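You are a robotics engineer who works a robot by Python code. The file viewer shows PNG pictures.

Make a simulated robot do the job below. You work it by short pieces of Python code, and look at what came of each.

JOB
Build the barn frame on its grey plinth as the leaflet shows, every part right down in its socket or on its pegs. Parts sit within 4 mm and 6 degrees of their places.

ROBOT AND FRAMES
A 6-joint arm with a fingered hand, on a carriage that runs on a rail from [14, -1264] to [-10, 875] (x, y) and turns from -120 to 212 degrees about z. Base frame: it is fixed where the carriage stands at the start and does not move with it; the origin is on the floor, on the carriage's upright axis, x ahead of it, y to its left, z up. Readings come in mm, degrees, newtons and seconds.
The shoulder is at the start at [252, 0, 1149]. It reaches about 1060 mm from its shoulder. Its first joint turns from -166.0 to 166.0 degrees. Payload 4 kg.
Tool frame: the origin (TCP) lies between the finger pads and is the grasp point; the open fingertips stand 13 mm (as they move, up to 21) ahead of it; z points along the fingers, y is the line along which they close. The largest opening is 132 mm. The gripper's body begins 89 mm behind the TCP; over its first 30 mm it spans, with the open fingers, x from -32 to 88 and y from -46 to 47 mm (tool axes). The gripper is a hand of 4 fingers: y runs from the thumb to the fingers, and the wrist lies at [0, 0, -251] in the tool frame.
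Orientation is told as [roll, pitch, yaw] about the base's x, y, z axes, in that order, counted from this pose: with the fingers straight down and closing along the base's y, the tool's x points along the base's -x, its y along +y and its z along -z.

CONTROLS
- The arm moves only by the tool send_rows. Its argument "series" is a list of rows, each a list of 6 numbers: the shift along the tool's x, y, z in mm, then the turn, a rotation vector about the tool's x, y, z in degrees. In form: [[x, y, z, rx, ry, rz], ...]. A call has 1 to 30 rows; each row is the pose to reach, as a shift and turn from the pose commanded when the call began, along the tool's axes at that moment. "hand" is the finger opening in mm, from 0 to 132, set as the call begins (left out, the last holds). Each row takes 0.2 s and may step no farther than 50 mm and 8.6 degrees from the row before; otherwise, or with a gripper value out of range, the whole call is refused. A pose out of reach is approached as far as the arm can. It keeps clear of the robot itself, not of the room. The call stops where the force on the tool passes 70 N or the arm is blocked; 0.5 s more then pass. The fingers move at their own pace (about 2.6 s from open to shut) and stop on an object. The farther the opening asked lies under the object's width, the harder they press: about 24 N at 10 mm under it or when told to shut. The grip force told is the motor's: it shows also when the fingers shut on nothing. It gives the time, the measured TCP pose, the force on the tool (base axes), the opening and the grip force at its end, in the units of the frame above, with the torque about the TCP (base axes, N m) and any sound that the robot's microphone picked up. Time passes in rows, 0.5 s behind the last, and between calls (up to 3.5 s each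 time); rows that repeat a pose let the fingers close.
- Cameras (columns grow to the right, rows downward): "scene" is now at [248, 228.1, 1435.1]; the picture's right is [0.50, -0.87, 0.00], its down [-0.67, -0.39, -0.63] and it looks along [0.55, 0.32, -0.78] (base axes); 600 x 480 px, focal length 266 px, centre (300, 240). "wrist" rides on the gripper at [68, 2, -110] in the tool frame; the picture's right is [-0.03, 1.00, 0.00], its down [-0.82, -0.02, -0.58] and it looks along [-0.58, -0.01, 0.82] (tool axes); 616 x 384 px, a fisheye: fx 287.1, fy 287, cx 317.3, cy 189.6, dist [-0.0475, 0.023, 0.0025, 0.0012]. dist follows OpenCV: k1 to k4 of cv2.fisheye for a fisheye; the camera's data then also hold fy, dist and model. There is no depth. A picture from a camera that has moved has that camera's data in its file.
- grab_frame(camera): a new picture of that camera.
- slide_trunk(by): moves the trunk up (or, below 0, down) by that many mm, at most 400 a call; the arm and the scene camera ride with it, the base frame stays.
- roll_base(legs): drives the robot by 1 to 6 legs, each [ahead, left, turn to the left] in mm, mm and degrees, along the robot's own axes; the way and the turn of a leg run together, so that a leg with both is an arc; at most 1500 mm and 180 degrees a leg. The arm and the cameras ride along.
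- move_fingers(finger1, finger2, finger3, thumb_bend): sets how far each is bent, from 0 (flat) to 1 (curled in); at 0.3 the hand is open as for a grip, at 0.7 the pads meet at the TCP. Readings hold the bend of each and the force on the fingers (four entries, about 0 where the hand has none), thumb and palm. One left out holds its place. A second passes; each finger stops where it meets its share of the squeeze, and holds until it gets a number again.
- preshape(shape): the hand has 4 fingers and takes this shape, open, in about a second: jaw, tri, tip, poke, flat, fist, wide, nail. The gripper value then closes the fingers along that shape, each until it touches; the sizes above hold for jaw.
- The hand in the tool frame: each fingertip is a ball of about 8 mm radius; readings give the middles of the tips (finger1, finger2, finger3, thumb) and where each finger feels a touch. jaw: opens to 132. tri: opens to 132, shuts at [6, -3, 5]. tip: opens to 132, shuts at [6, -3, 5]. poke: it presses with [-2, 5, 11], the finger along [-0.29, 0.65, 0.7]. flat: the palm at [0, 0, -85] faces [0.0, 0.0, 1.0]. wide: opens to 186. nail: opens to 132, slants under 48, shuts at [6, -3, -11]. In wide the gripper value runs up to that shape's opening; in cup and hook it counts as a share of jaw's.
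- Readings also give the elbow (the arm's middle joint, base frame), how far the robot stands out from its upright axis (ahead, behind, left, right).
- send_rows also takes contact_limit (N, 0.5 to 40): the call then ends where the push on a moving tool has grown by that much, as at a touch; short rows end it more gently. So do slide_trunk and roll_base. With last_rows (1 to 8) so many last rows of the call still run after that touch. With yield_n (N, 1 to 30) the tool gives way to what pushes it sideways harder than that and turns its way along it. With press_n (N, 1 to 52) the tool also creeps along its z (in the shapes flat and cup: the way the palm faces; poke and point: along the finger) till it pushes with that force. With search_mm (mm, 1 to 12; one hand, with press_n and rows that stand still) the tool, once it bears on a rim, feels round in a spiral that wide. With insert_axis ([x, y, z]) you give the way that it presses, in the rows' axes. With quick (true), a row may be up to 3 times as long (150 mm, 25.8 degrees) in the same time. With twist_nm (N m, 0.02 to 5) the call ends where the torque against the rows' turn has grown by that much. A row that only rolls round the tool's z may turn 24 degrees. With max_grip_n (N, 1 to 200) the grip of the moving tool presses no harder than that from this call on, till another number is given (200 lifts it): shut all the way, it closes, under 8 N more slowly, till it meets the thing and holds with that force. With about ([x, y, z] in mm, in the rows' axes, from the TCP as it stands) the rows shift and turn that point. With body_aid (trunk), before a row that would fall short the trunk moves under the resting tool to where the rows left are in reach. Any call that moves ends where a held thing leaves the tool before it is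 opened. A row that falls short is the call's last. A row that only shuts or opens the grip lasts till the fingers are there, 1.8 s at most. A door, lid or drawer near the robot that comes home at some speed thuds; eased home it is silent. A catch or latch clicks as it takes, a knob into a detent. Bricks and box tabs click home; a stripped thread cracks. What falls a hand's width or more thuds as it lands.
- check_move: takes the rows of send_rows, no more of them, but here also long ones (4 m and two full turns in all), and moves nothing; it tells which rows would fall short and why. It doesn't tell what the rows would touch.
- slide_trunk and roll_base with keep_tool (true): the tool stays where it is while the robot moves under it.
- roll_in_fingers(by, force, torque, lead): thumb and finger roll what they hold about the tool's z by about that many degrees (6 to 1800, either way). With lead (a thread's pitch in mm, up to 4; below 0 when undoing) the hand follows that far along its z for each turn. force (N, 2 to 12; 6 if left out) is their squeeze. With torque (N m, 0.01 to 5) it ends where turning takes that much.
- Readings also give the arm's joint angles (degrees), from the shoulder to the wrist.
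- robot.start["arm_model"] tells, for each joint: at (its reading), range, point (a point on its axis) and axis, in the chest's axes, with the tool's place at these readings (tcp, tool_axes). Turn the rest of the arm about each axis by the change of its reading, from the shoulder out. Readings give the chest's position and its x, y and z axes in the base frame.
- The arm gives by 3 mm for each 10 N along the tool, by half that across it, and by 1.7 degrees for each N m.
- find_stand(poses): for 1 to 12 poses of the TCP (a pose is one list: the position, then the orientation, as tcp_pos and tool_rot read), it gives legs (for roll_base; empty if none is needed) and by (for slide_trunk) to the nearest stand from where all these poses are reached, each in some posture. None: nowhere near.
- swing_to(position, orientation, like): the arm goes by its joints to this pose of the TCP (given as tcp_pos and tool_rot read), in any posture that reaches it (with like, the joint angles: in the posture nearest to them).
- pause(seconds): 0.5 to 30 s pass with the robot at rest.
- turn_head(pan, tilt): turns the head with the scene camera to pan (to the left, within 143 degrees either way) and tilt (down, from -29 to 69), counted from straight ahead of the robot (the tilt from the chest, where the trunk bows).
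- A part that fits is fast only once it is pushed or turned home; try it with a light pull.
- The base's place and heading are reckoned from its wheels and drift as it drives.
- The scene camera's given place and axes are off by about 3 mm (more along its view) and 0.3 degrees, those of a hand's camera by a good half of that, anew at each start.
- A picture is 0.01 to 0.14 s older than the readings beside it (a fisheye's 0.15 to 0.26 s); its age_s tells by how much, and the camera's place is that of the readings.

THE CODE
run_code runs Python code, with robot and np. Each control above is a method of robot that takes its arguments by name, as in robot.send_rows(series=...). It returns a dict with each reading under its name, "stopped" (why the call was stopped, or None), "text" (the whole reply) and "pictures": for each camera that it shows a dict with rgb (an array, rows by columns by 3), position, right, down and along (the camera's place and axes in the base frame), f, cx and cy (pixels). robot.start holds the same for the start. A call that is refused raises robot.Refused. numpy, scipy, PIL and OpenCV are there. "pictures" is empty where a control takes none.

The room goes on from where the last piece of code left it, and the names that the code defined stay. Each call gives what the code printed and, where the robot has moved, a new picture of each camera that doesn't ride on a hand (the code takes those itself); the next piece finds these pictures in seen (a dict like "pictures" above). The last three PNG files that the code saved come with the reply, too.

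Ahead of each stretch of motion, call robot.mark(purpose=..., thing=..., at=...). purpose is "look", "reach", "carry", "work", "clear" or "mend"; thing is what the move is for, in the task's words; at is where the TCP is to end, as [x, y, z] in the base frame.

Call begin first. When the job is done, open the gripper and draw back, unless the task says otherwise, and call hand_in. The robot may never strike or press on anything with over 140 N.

Request:
begin()

```text
The code runs in /workdir/runs/start0.
clock: 0.0
tcp_pos: [215.9, 716.5, 1084.4]
tool_rot: [0.0, -0.1, 0.0]
wrist_force: [0.2, -0.3, -0.1]
wrist_torque: [0.03, 0.04, 0.02]
finger_gap: 131.6
grip_force: 0.0
shape: jaw
bend: [0.3, 0.3, 0.3, 0.3]
finger forces: [0.0, 0.1, 0.0, 0.0, 0.0, 0.0]
fingertips: [[18.6, 73.8, 5.1], [-17.9, 73.6, 4.9], [-19.1, -73.5, 3.8], [18.3, -74.5, 5.3]]
joint angles: [-92.9, 48.7, 0.0, 57.0, 0.0, 74.3, 2.9]
elbow: [237.1, 345.9, 1401.6]
trunk travel left (down, up): [-465.0, 164.0]
robot x, y, heading: [-4.0, -0.8, -0.3]
stands out: [352.0, 300.0, 1107.0, 1496.0]
chest position: [251.2, -0.6, 1149.2]
chest axes: [[1.0, 0.0, 0.0], [0.0, 1.0, 0.0], [0.0, 0.0, 1.0]]
head pan, tilt: [30.0, 50.9]
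at 0 s; pictures: scene
```

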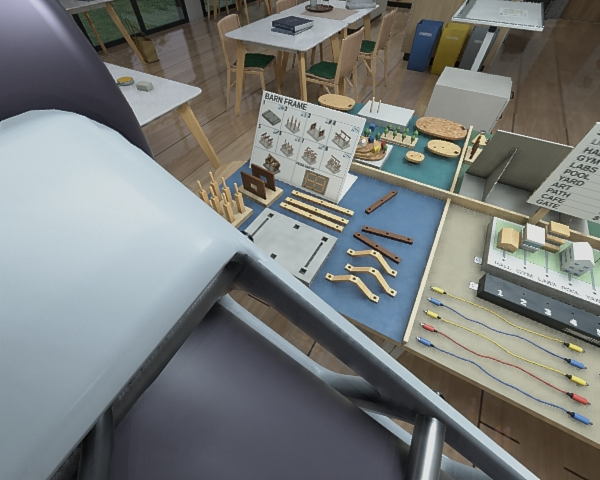

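```python
import numpy as np, cv2, json
from PIL import Image
print({k:v for k,v in robot.start.items() if k not in ('pictures','text')})
print(robot.start['text'])
for k,p in robot.start['pictures'].items():
    print(k,{a:b for a,b in p.items() if a!='rgb'})
p=robot.grab_frame(camera='scene')
print(p.keys())
s=p['pictures']['scene']
im=Image.fromarray(s['rgb'])
im.crop((180,70,460,350)).resize((1400,1400),Image.LANCZOS).save('a.png')
w=robot.grab_frame(camera='wrist')['pictures']['wrist']
print({a:b for a,b in w.items() if a!='rgb'})
Image.fromarray(w['rgb']).resize((1232,768),Image.LANCZOS).save('b.png')
```

```text
{'stopped': None, 'clock': 0.0, 'tcp_pos': [215.9, 716.5, 1084.4], 'tool_rot': [0.0, -0.1, 0.0], 'wrist_force': [0.2, -0.3, -0.1], 'wrist_torque': [0.03, 0.04, 0.02], 'finger_gap': 131.6, 'grip_force': 0.0, 'shape': 'jaw', 'bend': [0.3, 0.3, 0.3, 0.3], 'finger forces': [0.0, 0.1, 0.0, 0.0, 0.0, 0.0], 'fingertips': [[18.6, 73.8, 5.1], [-17.9, 73.6, 4.9], [-19.1, -73.5, 3.8], [18.3, -74.5, 5.3]], 'joint angles': [-92.9, 48.7, 0.0, 57.0, 0.0, 74.3, 2.9], 'elbow': [237.1, 345.9, 1401.6], 'trunk travel left (down, up)': [-465.0, 164.0], 'robot x, y, heading': [-4.0, -0.8, -0.3], 'stands out': [352.0, 300.0, 1107.0, 1496.0], 'chest position': [251.2, -0.6, 1149.2], 'chest axes': [[1.0, 0.0, 0.0], [0.0, 1.0, 0.0], [0.0, 0.0, 1.0]], 'head pan, tilt': [30.0, 50.9], 'arm_model': {'at': [-92.89, 48.69, 0.0, 57.04, 0.0, 74.27, 2.89], 'range': [[-164.0, 164.0], [-84.0, 118.0], [0.0, 0.0], [2.0, 147.0], [-164.0, 164.0], [-115.0, 115.0], [-172.0, 172.0]], 'point': [[0.0, 0.0, -162.5], [0.0, 0.0, 0.0], [-4.8, 95.4, 84.0], [-17.4, 344.5, 249.8], [-23.8, 471.0, 255.7], [-36.2, 716.8, 186.4], [-36.2, 716.8, 116.4]], 'axis': [[0.0, 0.0, -1.0], [-0.9987, -0.0504, 0.0], [0.0,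 0.0, 0.0], [-0.9987, -0.0504, 0.0], [-0.0485, 0.9613, -0.2711], [-0.9987, -0.0504, -0.0001], [0.0001, -0.0001, -1.0]], 'slides': [False, False, False, False, False, False, False], 'tcp': [-36.2, 716.8, -64.9], 'tool_axes': [[-1.0, -0.0001, -0.0001], [-0.0001, 1.0, -0.0001], [0.0001, -0.0001, -1.0]]}}
clock: 0.0
tcp_pos: [215.9, 716.5, 1084.4]
tool_rot: [0.0, -0.1, 0.0]
wrist_force: [0.2, -0.3, -0.1]
wrist_torque: [0.03, 0.04, 0.02]
finger_gap: 131.6
grip_force: 0.0
shape: jaw
bend: [0.3, 0.3, 0.3, 0.3]
finger forces: [0.0, 0.1, 0.0, 0.0, 0.0, 0.0]
fingertips: [[18.6, 73.8, 5.1], [-17.9, 73.6, 4.9], [-19.1, -73.5, 3.8], [18.3, -74.5, 5.3]]
joint angles: [-92.9, 48.7, 0.0, 57.0, 0.0, 74.3, 2.9]
elbow: [237.1, 345.9, 1401.6]
trunk travel left (down, up): [-465.0, 164.0]
robot x, y, heading: [-4.0, -0.8, -0.3]
stands out: [352.0, 300.0, 1107.0, 1496.0]
chest position: [251.2, -0.6, 1149.2]
chest axes: [[1.0, 0.0, 0.0], [0.0, 1.0, 0.0], [0.0, 0.0, 1.0]]
head pan, tilt: [30.0, 50.9]
scene {'position': array([ 248. ,  228.1, 1435.1]), 'right': array([ 0.5003, -0.8659,  0.    ]), 'down': array([-0.6718, -0.3882, -0.6309]), 'along': array([ 0.5462,  0.3156, -0.7759]), 'f': 265.8, 'cx': 300.0, 'cy': 240.0, 'age_s': 0.05}
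wrist {'position': array([ 147.1,  719.3, 1193.7]), 'right': array([ 2.690e-02,  9.997e-01, -6.000e-04]), 'down': array([ 0.8158, -0.0216,  0.5779]), 'along': array([ 0.5777, -0.016 , -0.8162]), 'f': 287.1, 'cx': 317.3, 'cy': 189.6, 'fy': 287.0, 'dist': array([-0.0475,  0.023 ,  0.0025,  0.0012]), 'model': 'fisheye', 'age_s': 0.23}
dict_keys(['stopped', 'text', 'taken', 'pictures'])
{'position': array([ 147.1,  719.3, 1193.7]), 'right': array([ 2.690e-02,  9.997e-01, -6.000e-04]), 'down': array([ 0.8158, -0.0216,  0.5779]), 'along': array([ 0.5777, -0.016 , -0.8162]), 'f': 287.1, 'cx': 317.3, 'cy': 189.6, 'fy': 287.0, 'dist': array([-0.0475,  0.023 ,  0.0025,  0.0012]), 'model': 'fisheye', 'age_s': 0.23}
at 0 s; pictures: a.png, b.png
```

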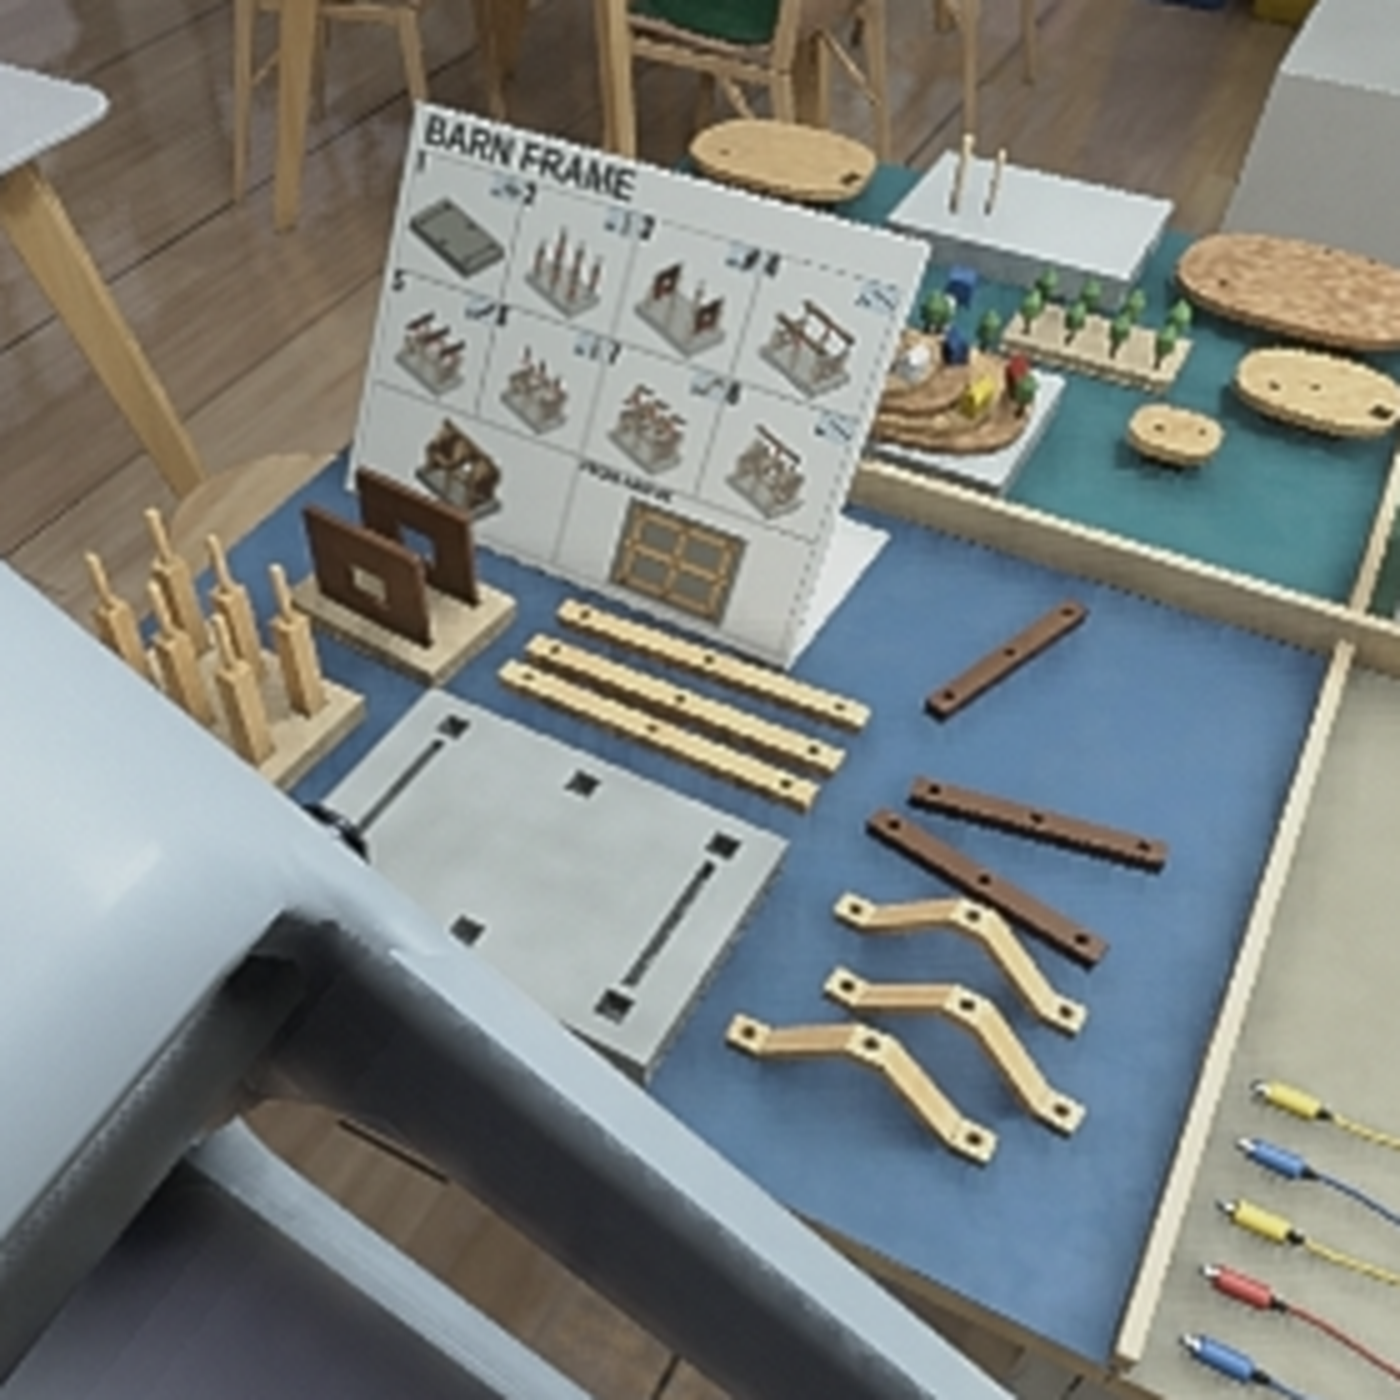

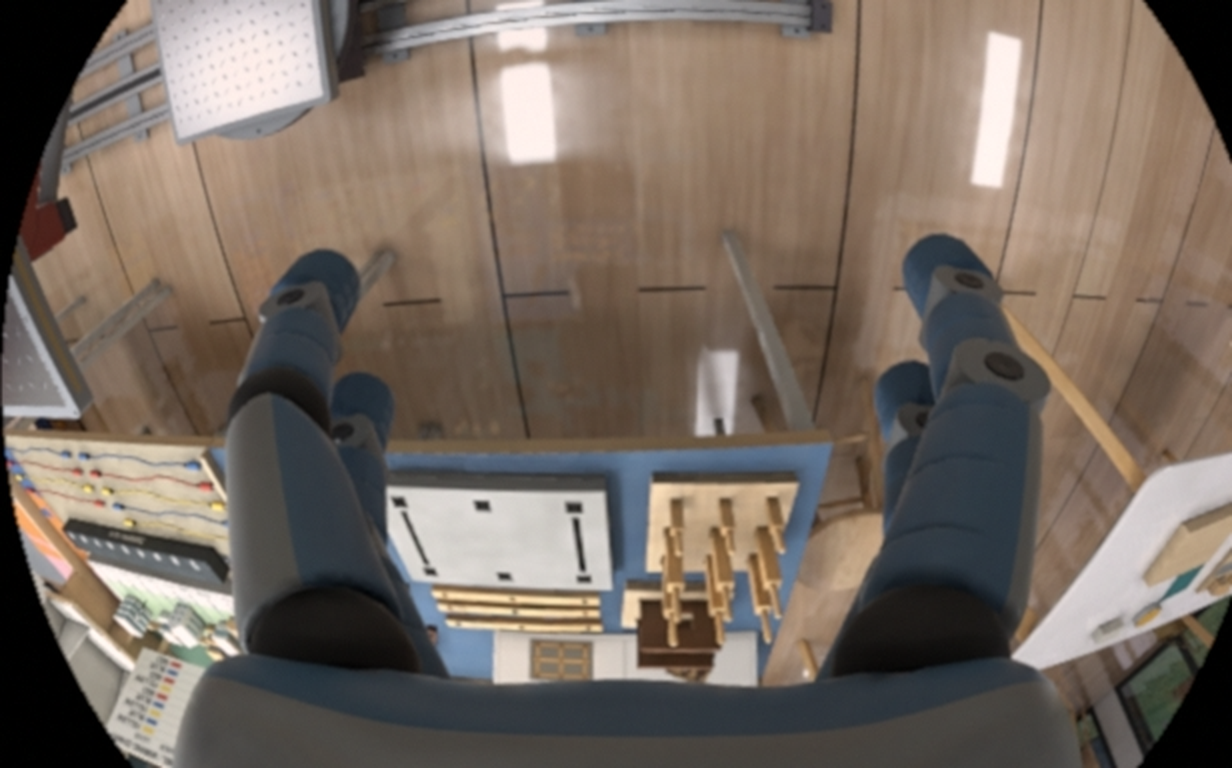

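```python
lib = r'''
import numpy as np, cv2, pickle, os
from PIL import Image, ImageDraw
from scipy.spatial.transform import Rotation as Rot
from scipy.optimize import least_squares
np.set_printoptions(precision=2, suppress=True, linewidth=160)
R0=np.diag([-1.,1,-1])
def Rrpy(rpy): return Rot.from_euler('xyz',rpy,degrees=True).as_matrix()@R0
def rpyR(R): return Rot.from_matrix(R@R0.T).as_euler('xyz',degrees=True)
def camR(c):
    M=np.array([c['right'],c['down'],c['along']],float)
    u,s,vt=np.linalg.svd(M); return u@vt
def proj(c,P):
    P=np.atleast_2d(np.array(P,float)); q=(P-c['position'])@camR(c).T
    if c.get('model')=='fisheye':
        r=np.hypot(q[:,0],q[:,1])+1e-12; th=np.arctan2(r,q[:,2]); k=c['dist']
        td=th*(1+k[0]*th**2+k[1]*th**4+k[2]*th**6+k[3]*th**8)
        return np.c_[c['cx']+c['f']*td*q[:,0]/r, c['cy']+c['fy']*td*q[:,1]/r]
    return np.c_[c['cx']+c['f']*q[:,0]/q[:,2], c['cy']+c['f']*q[:,1]/q[:,2]]
def ray(c,uv):
    uv=np.atleast_2d(np.array(uv,float))
    x=(uv[:,0]-c['cx'])/c['f']; y=(uv[:,1]-c['cy'])/c.get('fy',c['f'])
    if c.get('model')=='fisheye':
        td=np.hypot(x,y)+1e-12; th=td.copy(); k=c['dist']
        for _ in range(12):
            f=th*(1+k[0]*th**2+k[1]*th**4+k[2]*th**6+k[3]*th**8)-td
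            d=1+3*k[0]*th**2+5*k[1]*th**4+7*k[2]*th**6+9*k[3]*th**8
            th-=f/d
        d=np.c_[np.sin(th)*x/td,np.sin(th)*y/td,np.cos(th)]
    else:
        d=np.c_[x,y,np.ones_like(x)]; d/=np.linalg.norm(d,axis=1)[:,None]
    return d@camR(c)
def onz(c,uv,z):
    d=ray(c,uv); t=(z-c['position'][2])/d[:,2]; return c['position']+d*t[:,None]
def tri(obs):
    A=np.zeros((3,3));b=np.zeros(3)
    for c,uv in obs:
        d=ray(c,uv)[0]; M=np.eye(3)-np.outer(d,d); A+=M; b+=M@c['position']
    P=np.linalg.solve(A,b)
    return P,[float(np.linalg.norm(proj(c,P)[0]-np.array(uv))) for c,uv in obs]
def crop(c,box,k,name,grid=10,pts=None):
    x0,y0,x1,y1=box
    im=Image.fromarray(np.clip(c['rgb'],0,255).astype(np.uint8)).crop(box).resize(((x1-x0)*k,(y1-y0)*k),Image.BICUBIC)
    d=ImageDraw.Draw(im)
    if grid:
        for x in range(-(-x0//grid)*grid,x1,grid):
            X=(x-x0+.5)*k; d.line([X,0,X,6],fill=(255,0,0)); d.text((X+2,6),str(x),fill=(255,0,0))
        for y in range(-(-y0//grid)*grid,y1,grid):
            Y=(y-y0+.5)*k; d.line([0,Y,6,Y],fill=(255,0,0)); d.text((8,Y-5),str(y),fill=(255,0,0))
    if pts is not None:
        for u,v in pts:
            X=(u-x0+.5)*k;Y=(v-y0+.5)*k; d.ellipse([X-2,Y-2,X+2,Y+2],outline=(255,0,0))
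    im.save(name); return im
def ortho(c,z,xr,yr,k,name=None,grid=20):
    # picture: up = +x, left = +y
    xs=xr[1]-(np.arange(int((xr[1]-xr[0])*k))+.5)/k; ys=yr[1]-(np.arange(int((yr[1]-yr[0])*k))+.5)/k
    Y,X=np.meshgrid(ys,xs); uv=proj(c,np.c_[X.ravel(),Y.ravel(),np.full(X.size,z)]).astype(np.float32)
    a=cv2.remap(c['rgb'].astype(np.float32),uv[:,0].reshape(X.shape),uv[:,1].reshape(X.shape),cv2.INTER_CUBIC)
    im=Image.fromarray(np.clip(a,0,255).astype(np.uint8))
    if name:
        d=ImageDraw.Draw(im)
        for x in range(-(-int(xr[0])//grid)*grid,int(xr[1]),grid):
            v=(xr[1]-x)*k; d.line([0,v,8,v],fill=(255,0,0)); d.text((10,v-5),str(x),fill=(255,0,0))
        for y in range(-(-int(yr[0])//grid)*grid,int(yr[1]),grid):
            u=(yr[1]-y)*k; d.line([u,0,u,8],fill=(255,0,0)); d.text((u+2,8),str(y),fill=(255,0,0))
        im.save(name)
    return a
'''
open('lib.py','w').write(lib); exec(lib)
def grab(cam,n=4):
    ps=[robot.grab_frame(camera=cam)['pictures'][cam] for _ in range(n)]
    c=dict(ps[-1]); c['rgb']=np.mean([p['rgb'].astype(np.float32) for p in ps],0); return c
import time; t=time.time()
S0=grab('scene',6); W0=grab('wrist',6); print(time.time()-t)
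sp=lambda x,y:(180+x/5-.5,70+y/5-.5)
wp=lambda x,y:(x/2-.5,y/2-.5)
for a,b in [((453,726),(584,579)),((583,783),(504,576)),((723,846),(430,572)),((467,931),(482,506)),((614,1004),(399,502)),((153,512),(767,640))]:
    print(tri([(S0,sp(*a)),(W0,wp(*b))]))
crop(S0,(245,85,370,210),11,'a.png',grid=0)
crop(W0,(180,200,430,350),6,'b.png')
```

```text
19.77729868888855
(array([753.65, 638.87, 776.5 ]), [1.049553389317489, 1.3917070941189247])
(array([752.7 , 534.33, 776.14]), [1.202773982919325, 1.5266699820781346])
(array([751.63, 429.94, 776.52]), [0.9191824043398173, 1.0959120609987376])
(array([614.77, 535.28, 775.29]), [0.9214454860831564, 1.2453299744571693])
(array([613.32, 431.5 , 775.83]), [1.079462356762148, 1.3391713606382576])
(array([734.2 , 854.76, 886.85]), [1.1613712780390404, 1.5150362924443592])
at 0 s; pictures: a.png, b.png
```

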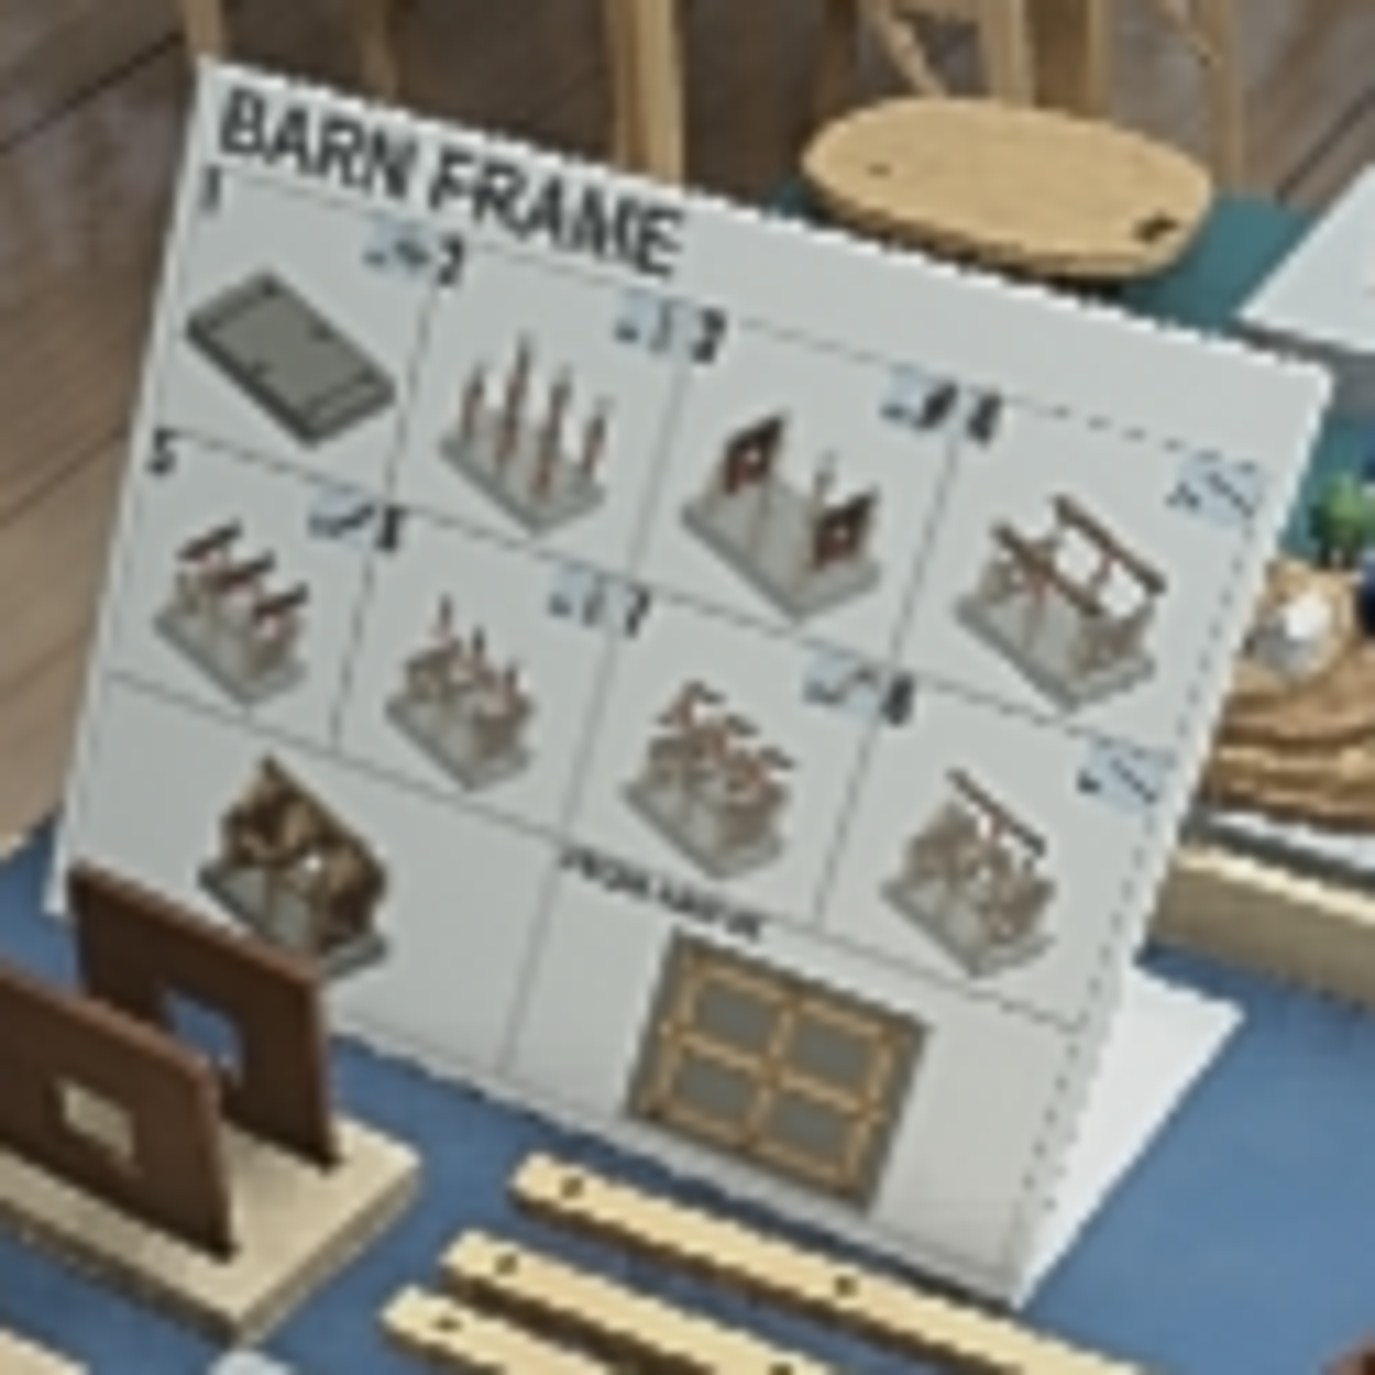

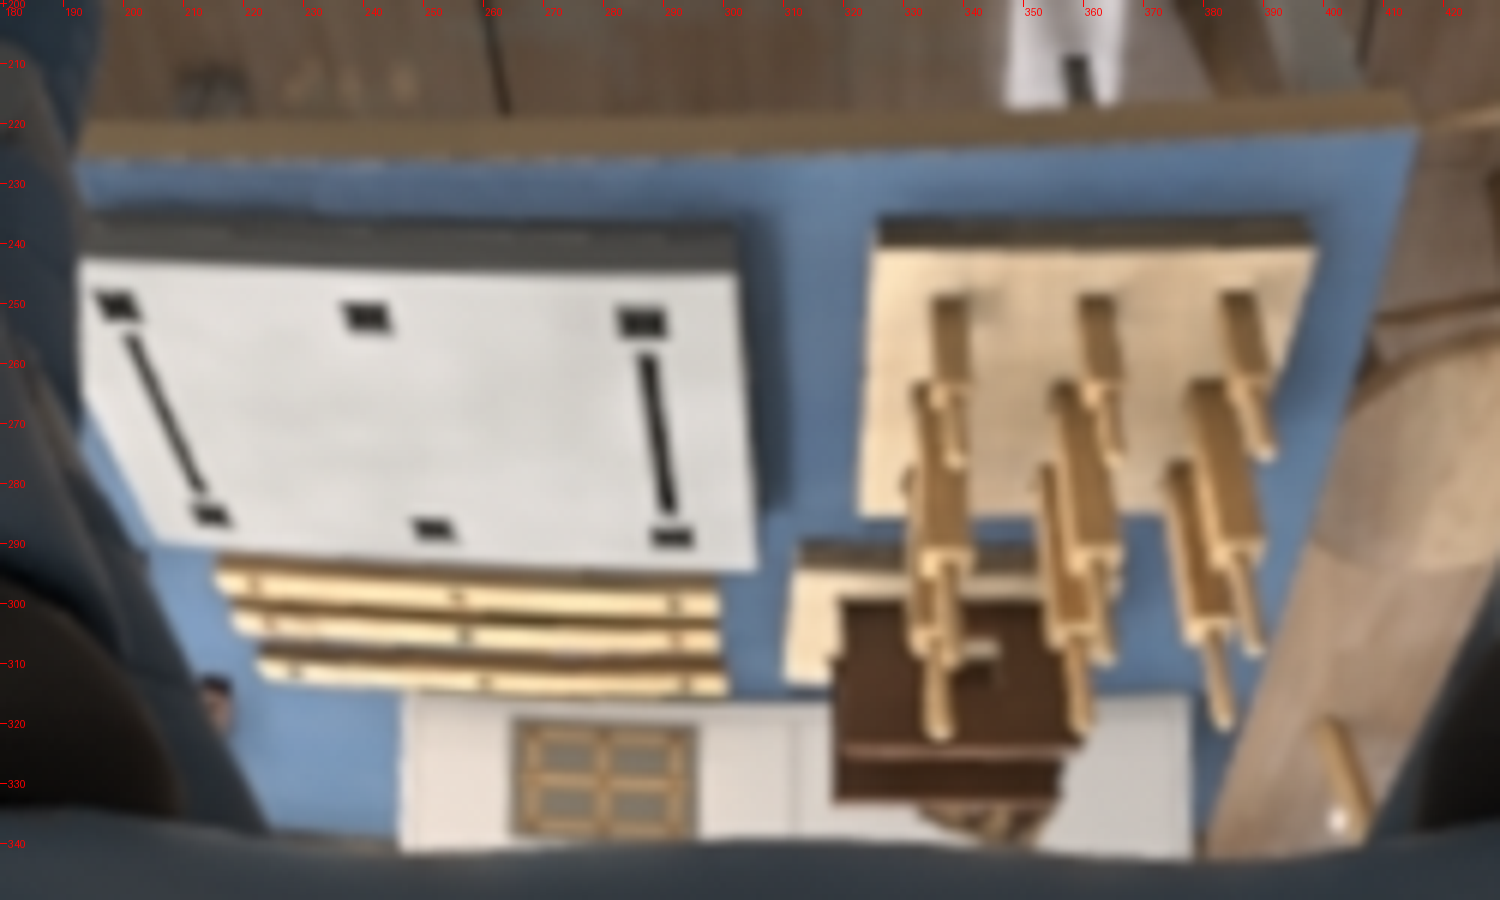

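```python
ortho(S0,762,(540,1100),(120,920),1.8,'a.png',grid=40)
wq=lambda x,y:(180+x/6-.5,200+y/6-.5)
for n,a,b in [('post far L tip',(153,512),(1222,722)),('post far M',(213,538),(1080,727)),('post far R',(277,568),(938,733)),('post mid L',(92,556),(1255,648)),('post mid M',(153,585),(1100,658)),('post mid R',(219,618),(950,662)),
 ('rack corner',(365,698),(858,515)),('wall front top R',(412,563),(835,752)),('wall back top R',(468,517),(835,798)),('leaflet bottom R',(790,665),(400,697)),('beam1 mid',(653,728),(457,597)),('beam2 mid',(681,699),(465,636)),('beam3 mid',(709,660),(486,683)),('table corner',(230,550),(1420,128))]:
    print(n,tri([(S0,sp(*a)),(W0,wq(*b))]))
```

```text
post far L tip (array([734.3 , 854.89, 887.29]), [1.0195346658547002, 1.3294948688283041])
post far M (array([731.46, 800.32, 887.45]), [1.3874249031650079, 1.830070531586918])
post far R (array([729.66, 746.39, 887.09]), [1.0646975712089104, 1.4102668999401626])
post mid L (array([680.35, 858.71, 886.02]), [1.0685629802516148, 1.4589386789304963])
post mid M (array([675.92, 801.93, 888.28]), [1.1970317058947266, 1.6576155525411682])
post mid R (array([675.36, 748.87, 886.07]), [0.816573153354909, 1.1357216169980602])
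rack corner (array([755.74, 717.55, 763.53]), [0.9426590680606454, 1.2762687194563613])
wall front top R (array([814.07, 705.84, 849.86]), [0.7662955325328651, 0.9654697369440681])
wall back top R (array([882.18, 705.24, 841.81]), [1.3342614115273745, 1.6091772489910245])
leaflet bottom R (array([949.18, 471.79, 754.04]), [0.9281373110687339, 1.0507306456801284])
beam1 mid (array([836.77, 526.57, 758.14]), [1.0863727534826768, 1.3235126826211834])
beam2 mid (array([872.98, 523.31, 758.11]), [0.9692393745924375, 1.1589443510055915])
beam3 mid (array([920.5 , 524.94, 757.83]), [0.8493747985419089, 0.9936113720338279])
table corner (array([ 881.92, 1052.59,  549.84]), [23.076065562666198, 31.34800615969664])
at 0 s; pictures: a.png
```

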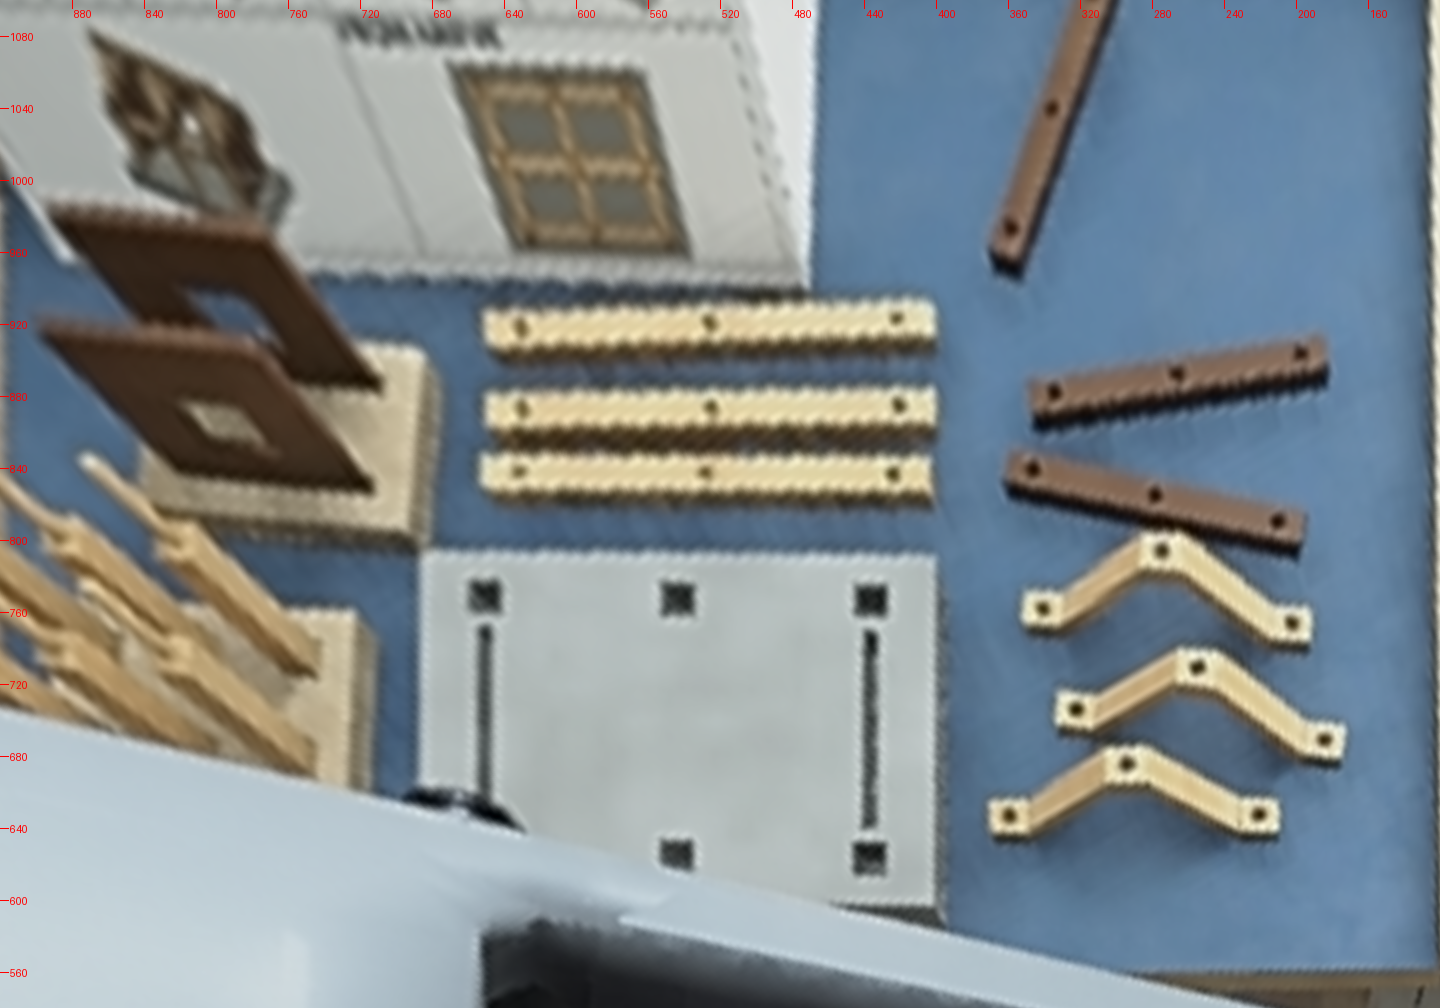

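```python
lib2 = r'''
ST={}
LOG=[]
def upd(r):
    if 'tcp_pos' in r:
        ST['r']=r; ST['p']=np.array(r['tcp_pos'],float); ST['R']=Rrpy(r['tool_rot']); LOG.append({k:v for k,v in r.items() if k!='pictures'})
    return r
def show(r,full=False):
    print('t',r.get('clock'),'stop:',r['stopped'],'| p',r['tcp_pos'],'rot',r['tool_rot'],'| F',r['wrist_force'],'T',r['wrist_torque'],'| gap',r['finger_gap'],'grip',r['grip_force'])
    if full: print('   ff',r.get('finger forces'),'tips',r.get('fingertips'),'bend',r.get('bend'))
    known=('clock','tcp_pos','tool_rot','wrist_force','wrist_torque','finger_gap','grip_force','shape','bend','finger forces','fingertips','joint angles','elbow','trunk travel','robot x','stands out','chest','head pan')
    ex=[l for l in r['text'].split('\n') if not l.startswith(known)]
    if ex: print('   ',' / '.join(ex))
def torows(poses,p0=None,Ra=None):
    p0=ST['p'] if p0 is None else p0; Ra=ST['R'] if Ra is None else Ra
    return [[float(v) for v in np.r_[Ra.T@(p-p0),Rot.from_matrix(Ra.T@R).as_rotvec(degrees=True)]] for p,R in poses]
def plan(way,vmax=42,wmax=7.5,blend=30,acc=14,p0=None,Ra=None,vend=None):
    # way: list of (pos, rpy or matrix or None). corners rounded; returns poses, one for each row
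    p0=ST['p'] if p0 is None else p0; Ra=ST['R'] if Ra is None else Ra
    P=[np.array(p0,float)];Q=[np.zeros(3)]
    for p,o in way:
        P.append(np.array(p,float))
        if o is None: Q.append(Q[-1])
        else:
            o=np.array(o,float); R=o if o.shape==(3,3) else Rrpy(o)
            Q.append(Rot.from_matrix(R@Ra.T).as_rotvec(degrees=True))
    X=np.c_[np.array(P),np.array(Q)*vmax/wmax]
    pts=[X[0]]
    for i in range(1,len(X)-1):
        a=X[i-1]-X[i];b=X[i+1]-X[i];la=np.linalg.norm(a);lb=np.linalg.norm(b)
        if la<1e-6 or lb<1e-6: continue
        A=X[i]+a/la*min(blend,la*.5);B=X[i]+b/lb*min(blend,lb*.5)
        for t in np.linspace(0,1,12): pts.append((1-t)**2*A+2*t*(1-t)*X[i]+t*t*B)
    pts.append(X[-1]); pts=np.array(pts); d=np.diff(pts,axis=0)
    s=np.r_[0,np.cumsum(np.maximum(np.linalg.norm(d[:,:3],axis=1),np.linalg.norm(d[:,3:],axis=1))+1e-9)]; L=s[-1]
    n=1; ad=acc if vend is None else vend
    while True:
        i=np.arange(n); v=np.minimum(vmax,np.minimum(acc*(i+.7),ad*(n-i-.4)))
        if v.sum()>=L: break
        n+=1
    si=np.cumsum(v)*L/v.sum()
    Y=np.array([np.interp(si,s,pts[:,k]) for k in range(6)]).T
    return [(y[:3],Rot.from_rotvec(y[3:]*wmax/vmax,degrees=True).as_matrix()@Ra) for y in Y]
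def go(way,vmax=42,wmax=7.5,blend=30,acc=14,vend=None,full=False,**kw):
    poses=plan(way,vmax,wmax,blend,acc,vend=vend)
    while poses:
        part,poses=poses[:30],poses[30:]
        r=upd(robot.send_rows(series=torows(part),**kw)); show(r,full)
        if r['stopped']: break
    return r
def chk(way,**kw):
    poses=[(np.array(p,float),Rrpy(o)) for p,o in way]
    print(robot.check_move(series=torows(poses),**kw)['text'])
PICS={}
def snap(name,cam='wrist',n=1):
    c=grab(cam,n); c['tp']=ST['p'].copy(); c['tR']=ST['R'].copy(); c['tips']=ST['r'].get('fingertips'); c['ja']=ST['r'].get('joint angles'); PICS[name]=c
    pickle.dump(c,open('pic_%s.pkl'%name,'wb')); return c
def view(c,name,k=2):
    a=np.clip(c['rgb'],0,255).astype(np.uint8); Image.fromarray(a).resize((a.shape[1]*k,a.shape[0]*k),Image.BICUBIC).save(name)
'''
open('lib2.py','w').write(lib2); exec(lib2)
upd(robot.start)
PICS['S0']=S0;PICS['W0']=W0
print(robot.find_stand(poses=[[1030,335,756,0,0,-20],[1030,335,850,0,0,-20],[734,856,950,0,0,0],[734,856,840,0,0,0],[875,765,900,0,0,-90],[613,431,960,0,0,0],[640,270,780,0,0,-90]])['text'])
chk([((540,670,1060),(0,0,0))])
chk([((570,670,1040),(0,0,0))])
```

```text
legs: [[-5.0, 449.9, 0.0]]
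by: -200.0
every row is in reach
fingertips at the last pose, as now bent (base frame): [[522.0, 744.0, 1054.0], [558.0, 744.0, 1054.0], [558.0, 596.0, 1054.0], [522.0, 596.0, 1054.0]]
every row is in reach
fingertips at the last pose, as now bent (base frame): [[552.0, 744.0, 1034.0], [588.0, 744.0, 1034.0], [588.0, 596.0, 1034.0], [552.0, 596.0, 1034.0]]
at 0 s; pictures: scene
```

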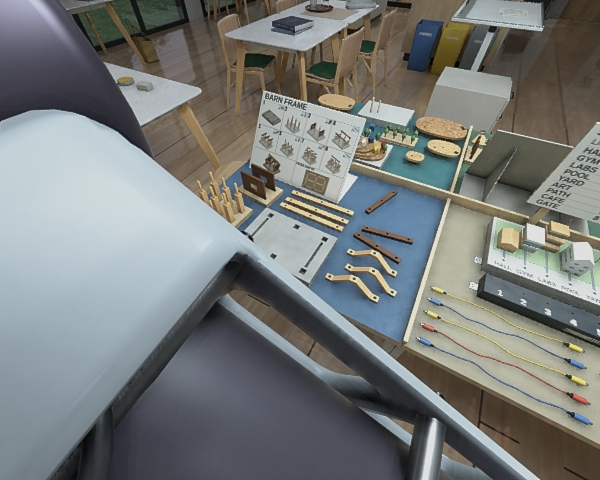

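```python
robot.mark(purpose='reach',thing='barn frame parts and plinth',at=[620,560,964])
r=go([((620,560,1084),(0,0,0))])
r=upd(robot.roll_base(legs=[[-3,440,0]],keep_tool=True)); show(r); print(r['robot x, y, heading'],r['joint angles'],r['elbow'])
if not r['stopped']:
    r=upd(robot.slide_trunk(by=-120)); show(r); print(r['chest position'],r['joint angles'],r['elbow'])
c=snap('w1'); view(c,'a.png')
```

```text
t 1.1 stop: None | p [268.3, 695.2, 1085.3] rot [0.0, 0.0, 0.0] | F [-0.5, -0.3, -0.5] T [0.02, -0.01, 0.02] | gap 131.6 grip 0.1
    out of reach, approached as far as the arm can: row 3 (row 3: the arm would meet the robot's body; short by 7.0 mm and 0.0 degrees) / joints allow a turn about the tool's z of: [170.0, -170.0]
t 1.6 stop: None | p [268.5, 695.1, 1085.4] rot [0.0, -0.1, 0.0] | F [-0.4, 0.1, 1.0] T [0.02, 0.0, 0.01] | gap 131.6 grip 0.1
    cut short: leg 1
[-4.0, -0.8, -0.3] [-88.6, 44.7, 0.0, 64.5, 0.0, 70.8, -1.4] [258.9, 326.9, 1420.6]
t 3.6 stop: None | p [301.2, 694.8, 967.1] rot [0.0, -0.1, 0.0] | F [-0.4, 0.5, -0.4] T [-0.02, -0.01, 0.0] | gap 131.6 grip 0.1
    the hand was carried 32.0 mm aside
[302.5, -0.9, 1029.0] [-90.1, 44.7, 0.0, 64.4, 0.0, 70.9, 0.1] [302.7, 326.7, 1302.3]
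at 4 s; pictures: scene, a.png
```

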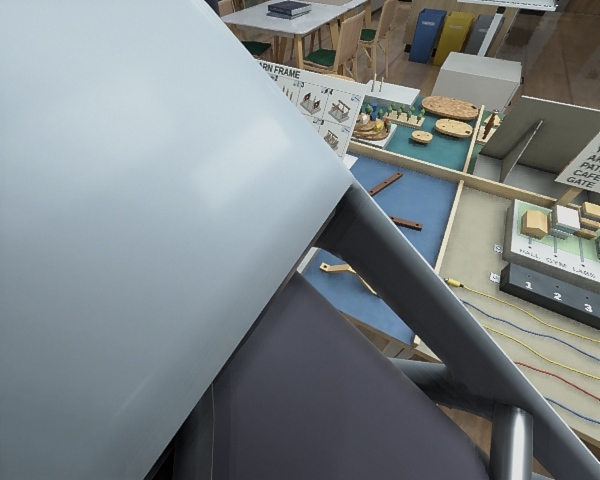

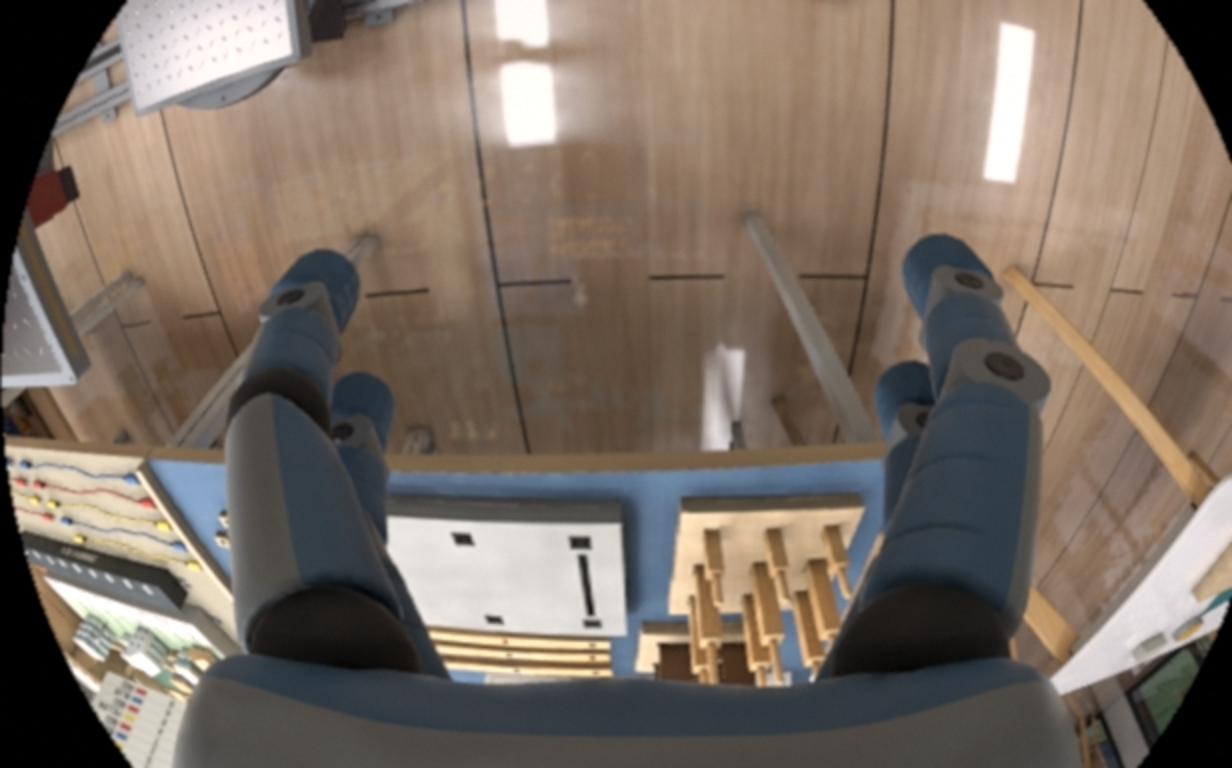

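```python
def chkp(way,**kw):
    poses=plan(way,**kw); print(len(poses),'rows:',robot.check_move(series=torows(poses[:30]))['text'].split('\nfingertips')[0])
arc=[((302+700*np.cos(np.radians(a)),700*np.sin(np.radians(a)),967),(0,0,0)) for a in (80,70,60)]
print(arc)
chkp(arc)
chkp([((640,560,967),(0,0,0))])
chkp([((450,680,967),(0,0,0)),((640,560,967),(0,0,0))],blend=100)
print(seen['scene']['position'])
```

```text
[((np.float64(423.55372436685127), np.float64(689.3654271085456), 967), (0, 0, 0)), ((np.float64(541.4141003279682), np.float64(657.7848345501358), 967), (0, 0, 0)), ((np.float64(652.0), np.float64(606.217782649107), 967), (0, 0, 0))]
12 rows: would fall short: row 1, 2 (row 1: the arm would meet the robot's body; short by 6.0 mm and 0.0 degrees; another posture of the arm reaches the last pose; with body_aid the robot looks for a place from which the rows are in reach)
12 rows: would fall short: row 1, 2, 3, 4, 5, 6, 7, 8, 9, 10, 11, 12 (row 1: the arm would meet the robot's body; short by 9.0 mm and 0.0 degrees; another posture of the arm reaches the last pose; with body_aid the robot looks for a place from which the rows are in reach)
12 rows: would fall short: row 1, 2, 3, 4, 5, 6, 7, 8, 9, 10, 11, 12 (row 1: the arm would meet the robot's body; short by 8.0 mm and 0.0 degrees; another posture of the arm reaches the last pose; with body_aid the robot looks for a place from which the rows are in reach)
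[ 298.   228.1 1315.9]
at 4 s; pictures: scene
```

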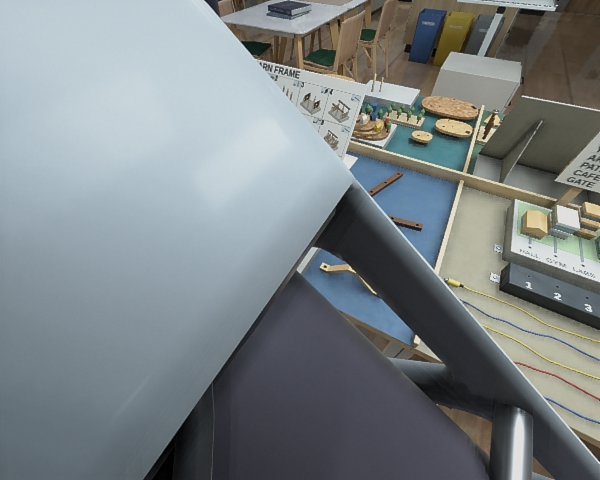

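```python
arc=[((302+rr*np.cos(np.radians(a)),rr*np.sin(np.radians(a)),967),(0,0,0)) for a,rr in ((86,730),(75,730),(60,700))]
chkp(arc)
print(robot.find_stand(poses=[[1030,335,756,0,0,-20],[1030,335,850,0,0,-20],[734,856,950,0,0,0],[620,856,800,0,0,0],[620,856,950,0,0,0],[875,765,900,0,0,-90],[613,431,980,0,0,0],[613,535,980,0,0,-90],[640,270,780,0,0,-90]])['text'])
for p,o in [((1030,335,756),(0,0,-20)),((620,856,800),(0,0,0)),((620,856,950),(0,0,0)),((613,535,980),(0,0,-90)),((613,535,980),(0,0,0))]:
    poses=plan(arc)+[(np.array([700,0,967.]),Rrpy((0,0,0))),(np.array(p)-[0,540,0],Rrpy(o))]
    print(p,robot.check_move(series=torows(poses))['text'].split('\nfingertips')[0])
```

```text
12 rows: every row is in reach
legs: [[-5.0, 449.9, 0.0]]
by: 0.0
(1030, 335, 756) every row is in reach
(620, 856, 800) every row is in reach
(620, 856, 950) every row is in reach
(613, 535, 980) every row is in reach
(613, 535, 980) every row is in reach
at 4 s; pictures: scene
```

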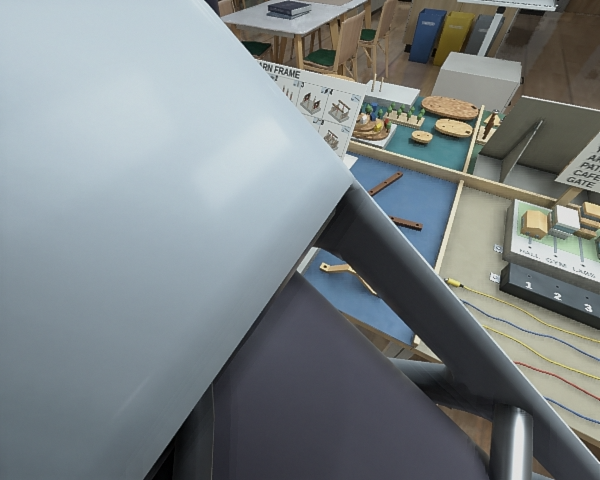

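```python
robot.mark(purpose='reach',thing='barn frame parts and plinth',at=[652,606,967])
r=go(arc)
if np.linalg.norm(ST['p']-[652,606,967])<10:
    r=upd(robot.roll_base(legs=[[-3,535,0]],keep_tool=True)); show(r); print(r['robot x, y, heading'],r['joint angles'],r['elbow'],r['chest position'])
c=snap('w2'); view(c,'a.png')
```

```text
t 6.3 stop: None | p [651.6, 607.3, 965.8] rot [0.0, -0.1, 0.0] | F [0.1, 0.8, 0.5] T [0.01, 0.03, -0.02] | gap 131.6 grip 0.0
    joints allow a turn about the tool's z of: [200.0, -140.0]
t 17.4 stop: None | p [652.4, 606.1, 965.4] rot [0.0, 0.0, -0.3] | F [1.2, -0.3, 0.0] T [0.03, 0.02, -0.04] | gap 131.6 grip 0.1
[-5.4, 536.8, -0.2] [-11.5, 3.4, 0.0, 130.8, 0.0, 45.7, -78.5] [360.4, 548.6, 1451.2] [294.3, 534.6, 1029.7]
at 17 s; pictures: scene, a.png
```

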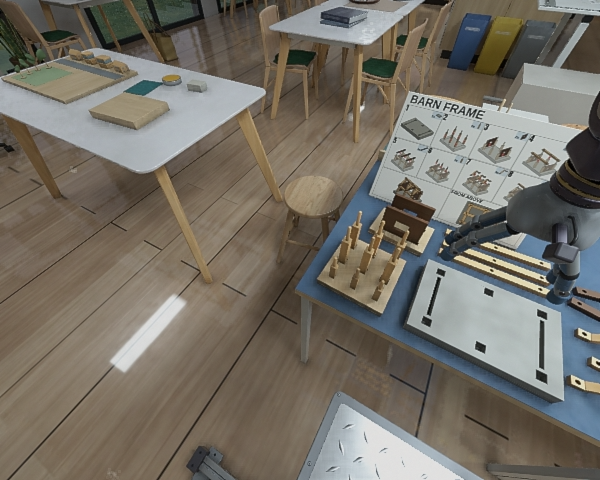

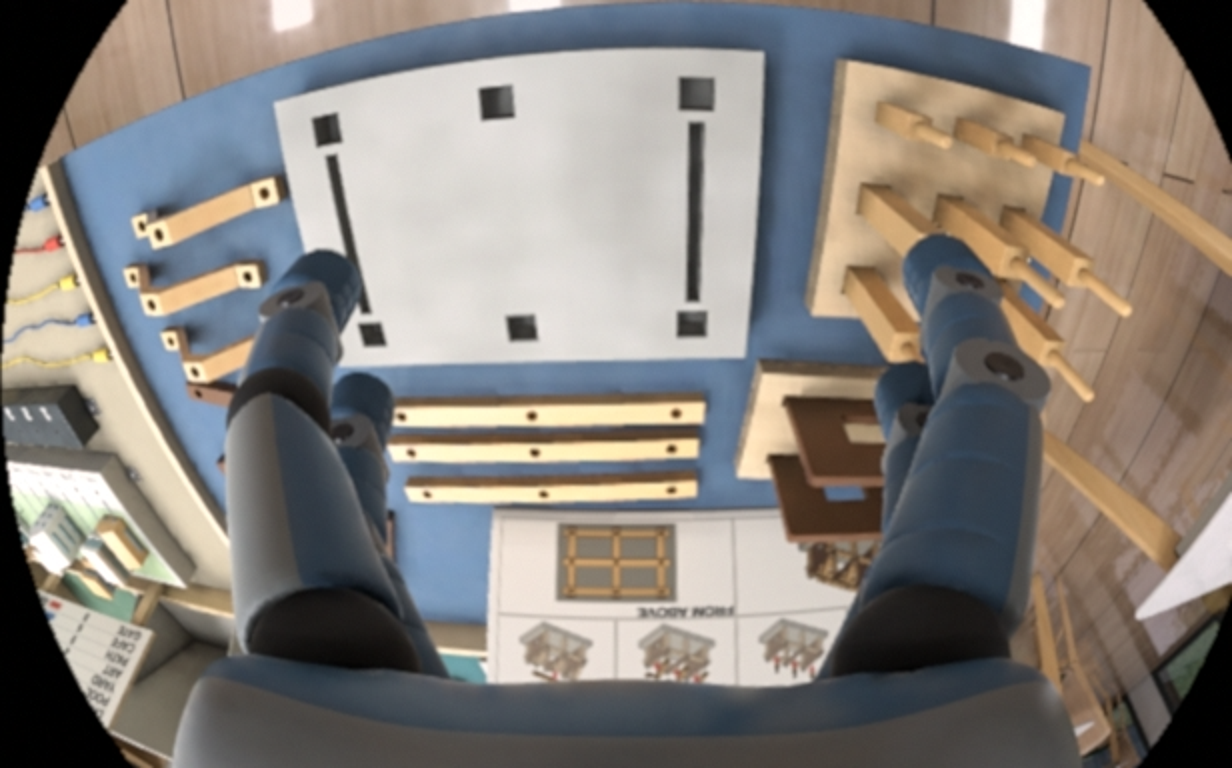

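```python
S1=snap('s1','scene',3)
robot.mark(purpose='look',thing='leaflet and parts',at=[652,606,965])
r=upd(robot.turn_head(pan=-24,tilt=43)); show(r)
S2=snap('s2','scene',3)
crop(S2,(170,100,450,360),5,'a.png')
crop(S1,(365,85,565,245),7,'b.png',grid=0)
print(S2['position'])
```

```text
t 19.0 stop: None | p [652.5, 606.1, 965.4] rot [0.0, 0.0, -0.3] | F [0.1, -0.5, 0.7] T [0.03, 0.03, 0.01] | gap 131.6 grip 0.0
[ 302.9  691.6 1326.8]
at 19 s; pictures: scene, a.png, b.png
```

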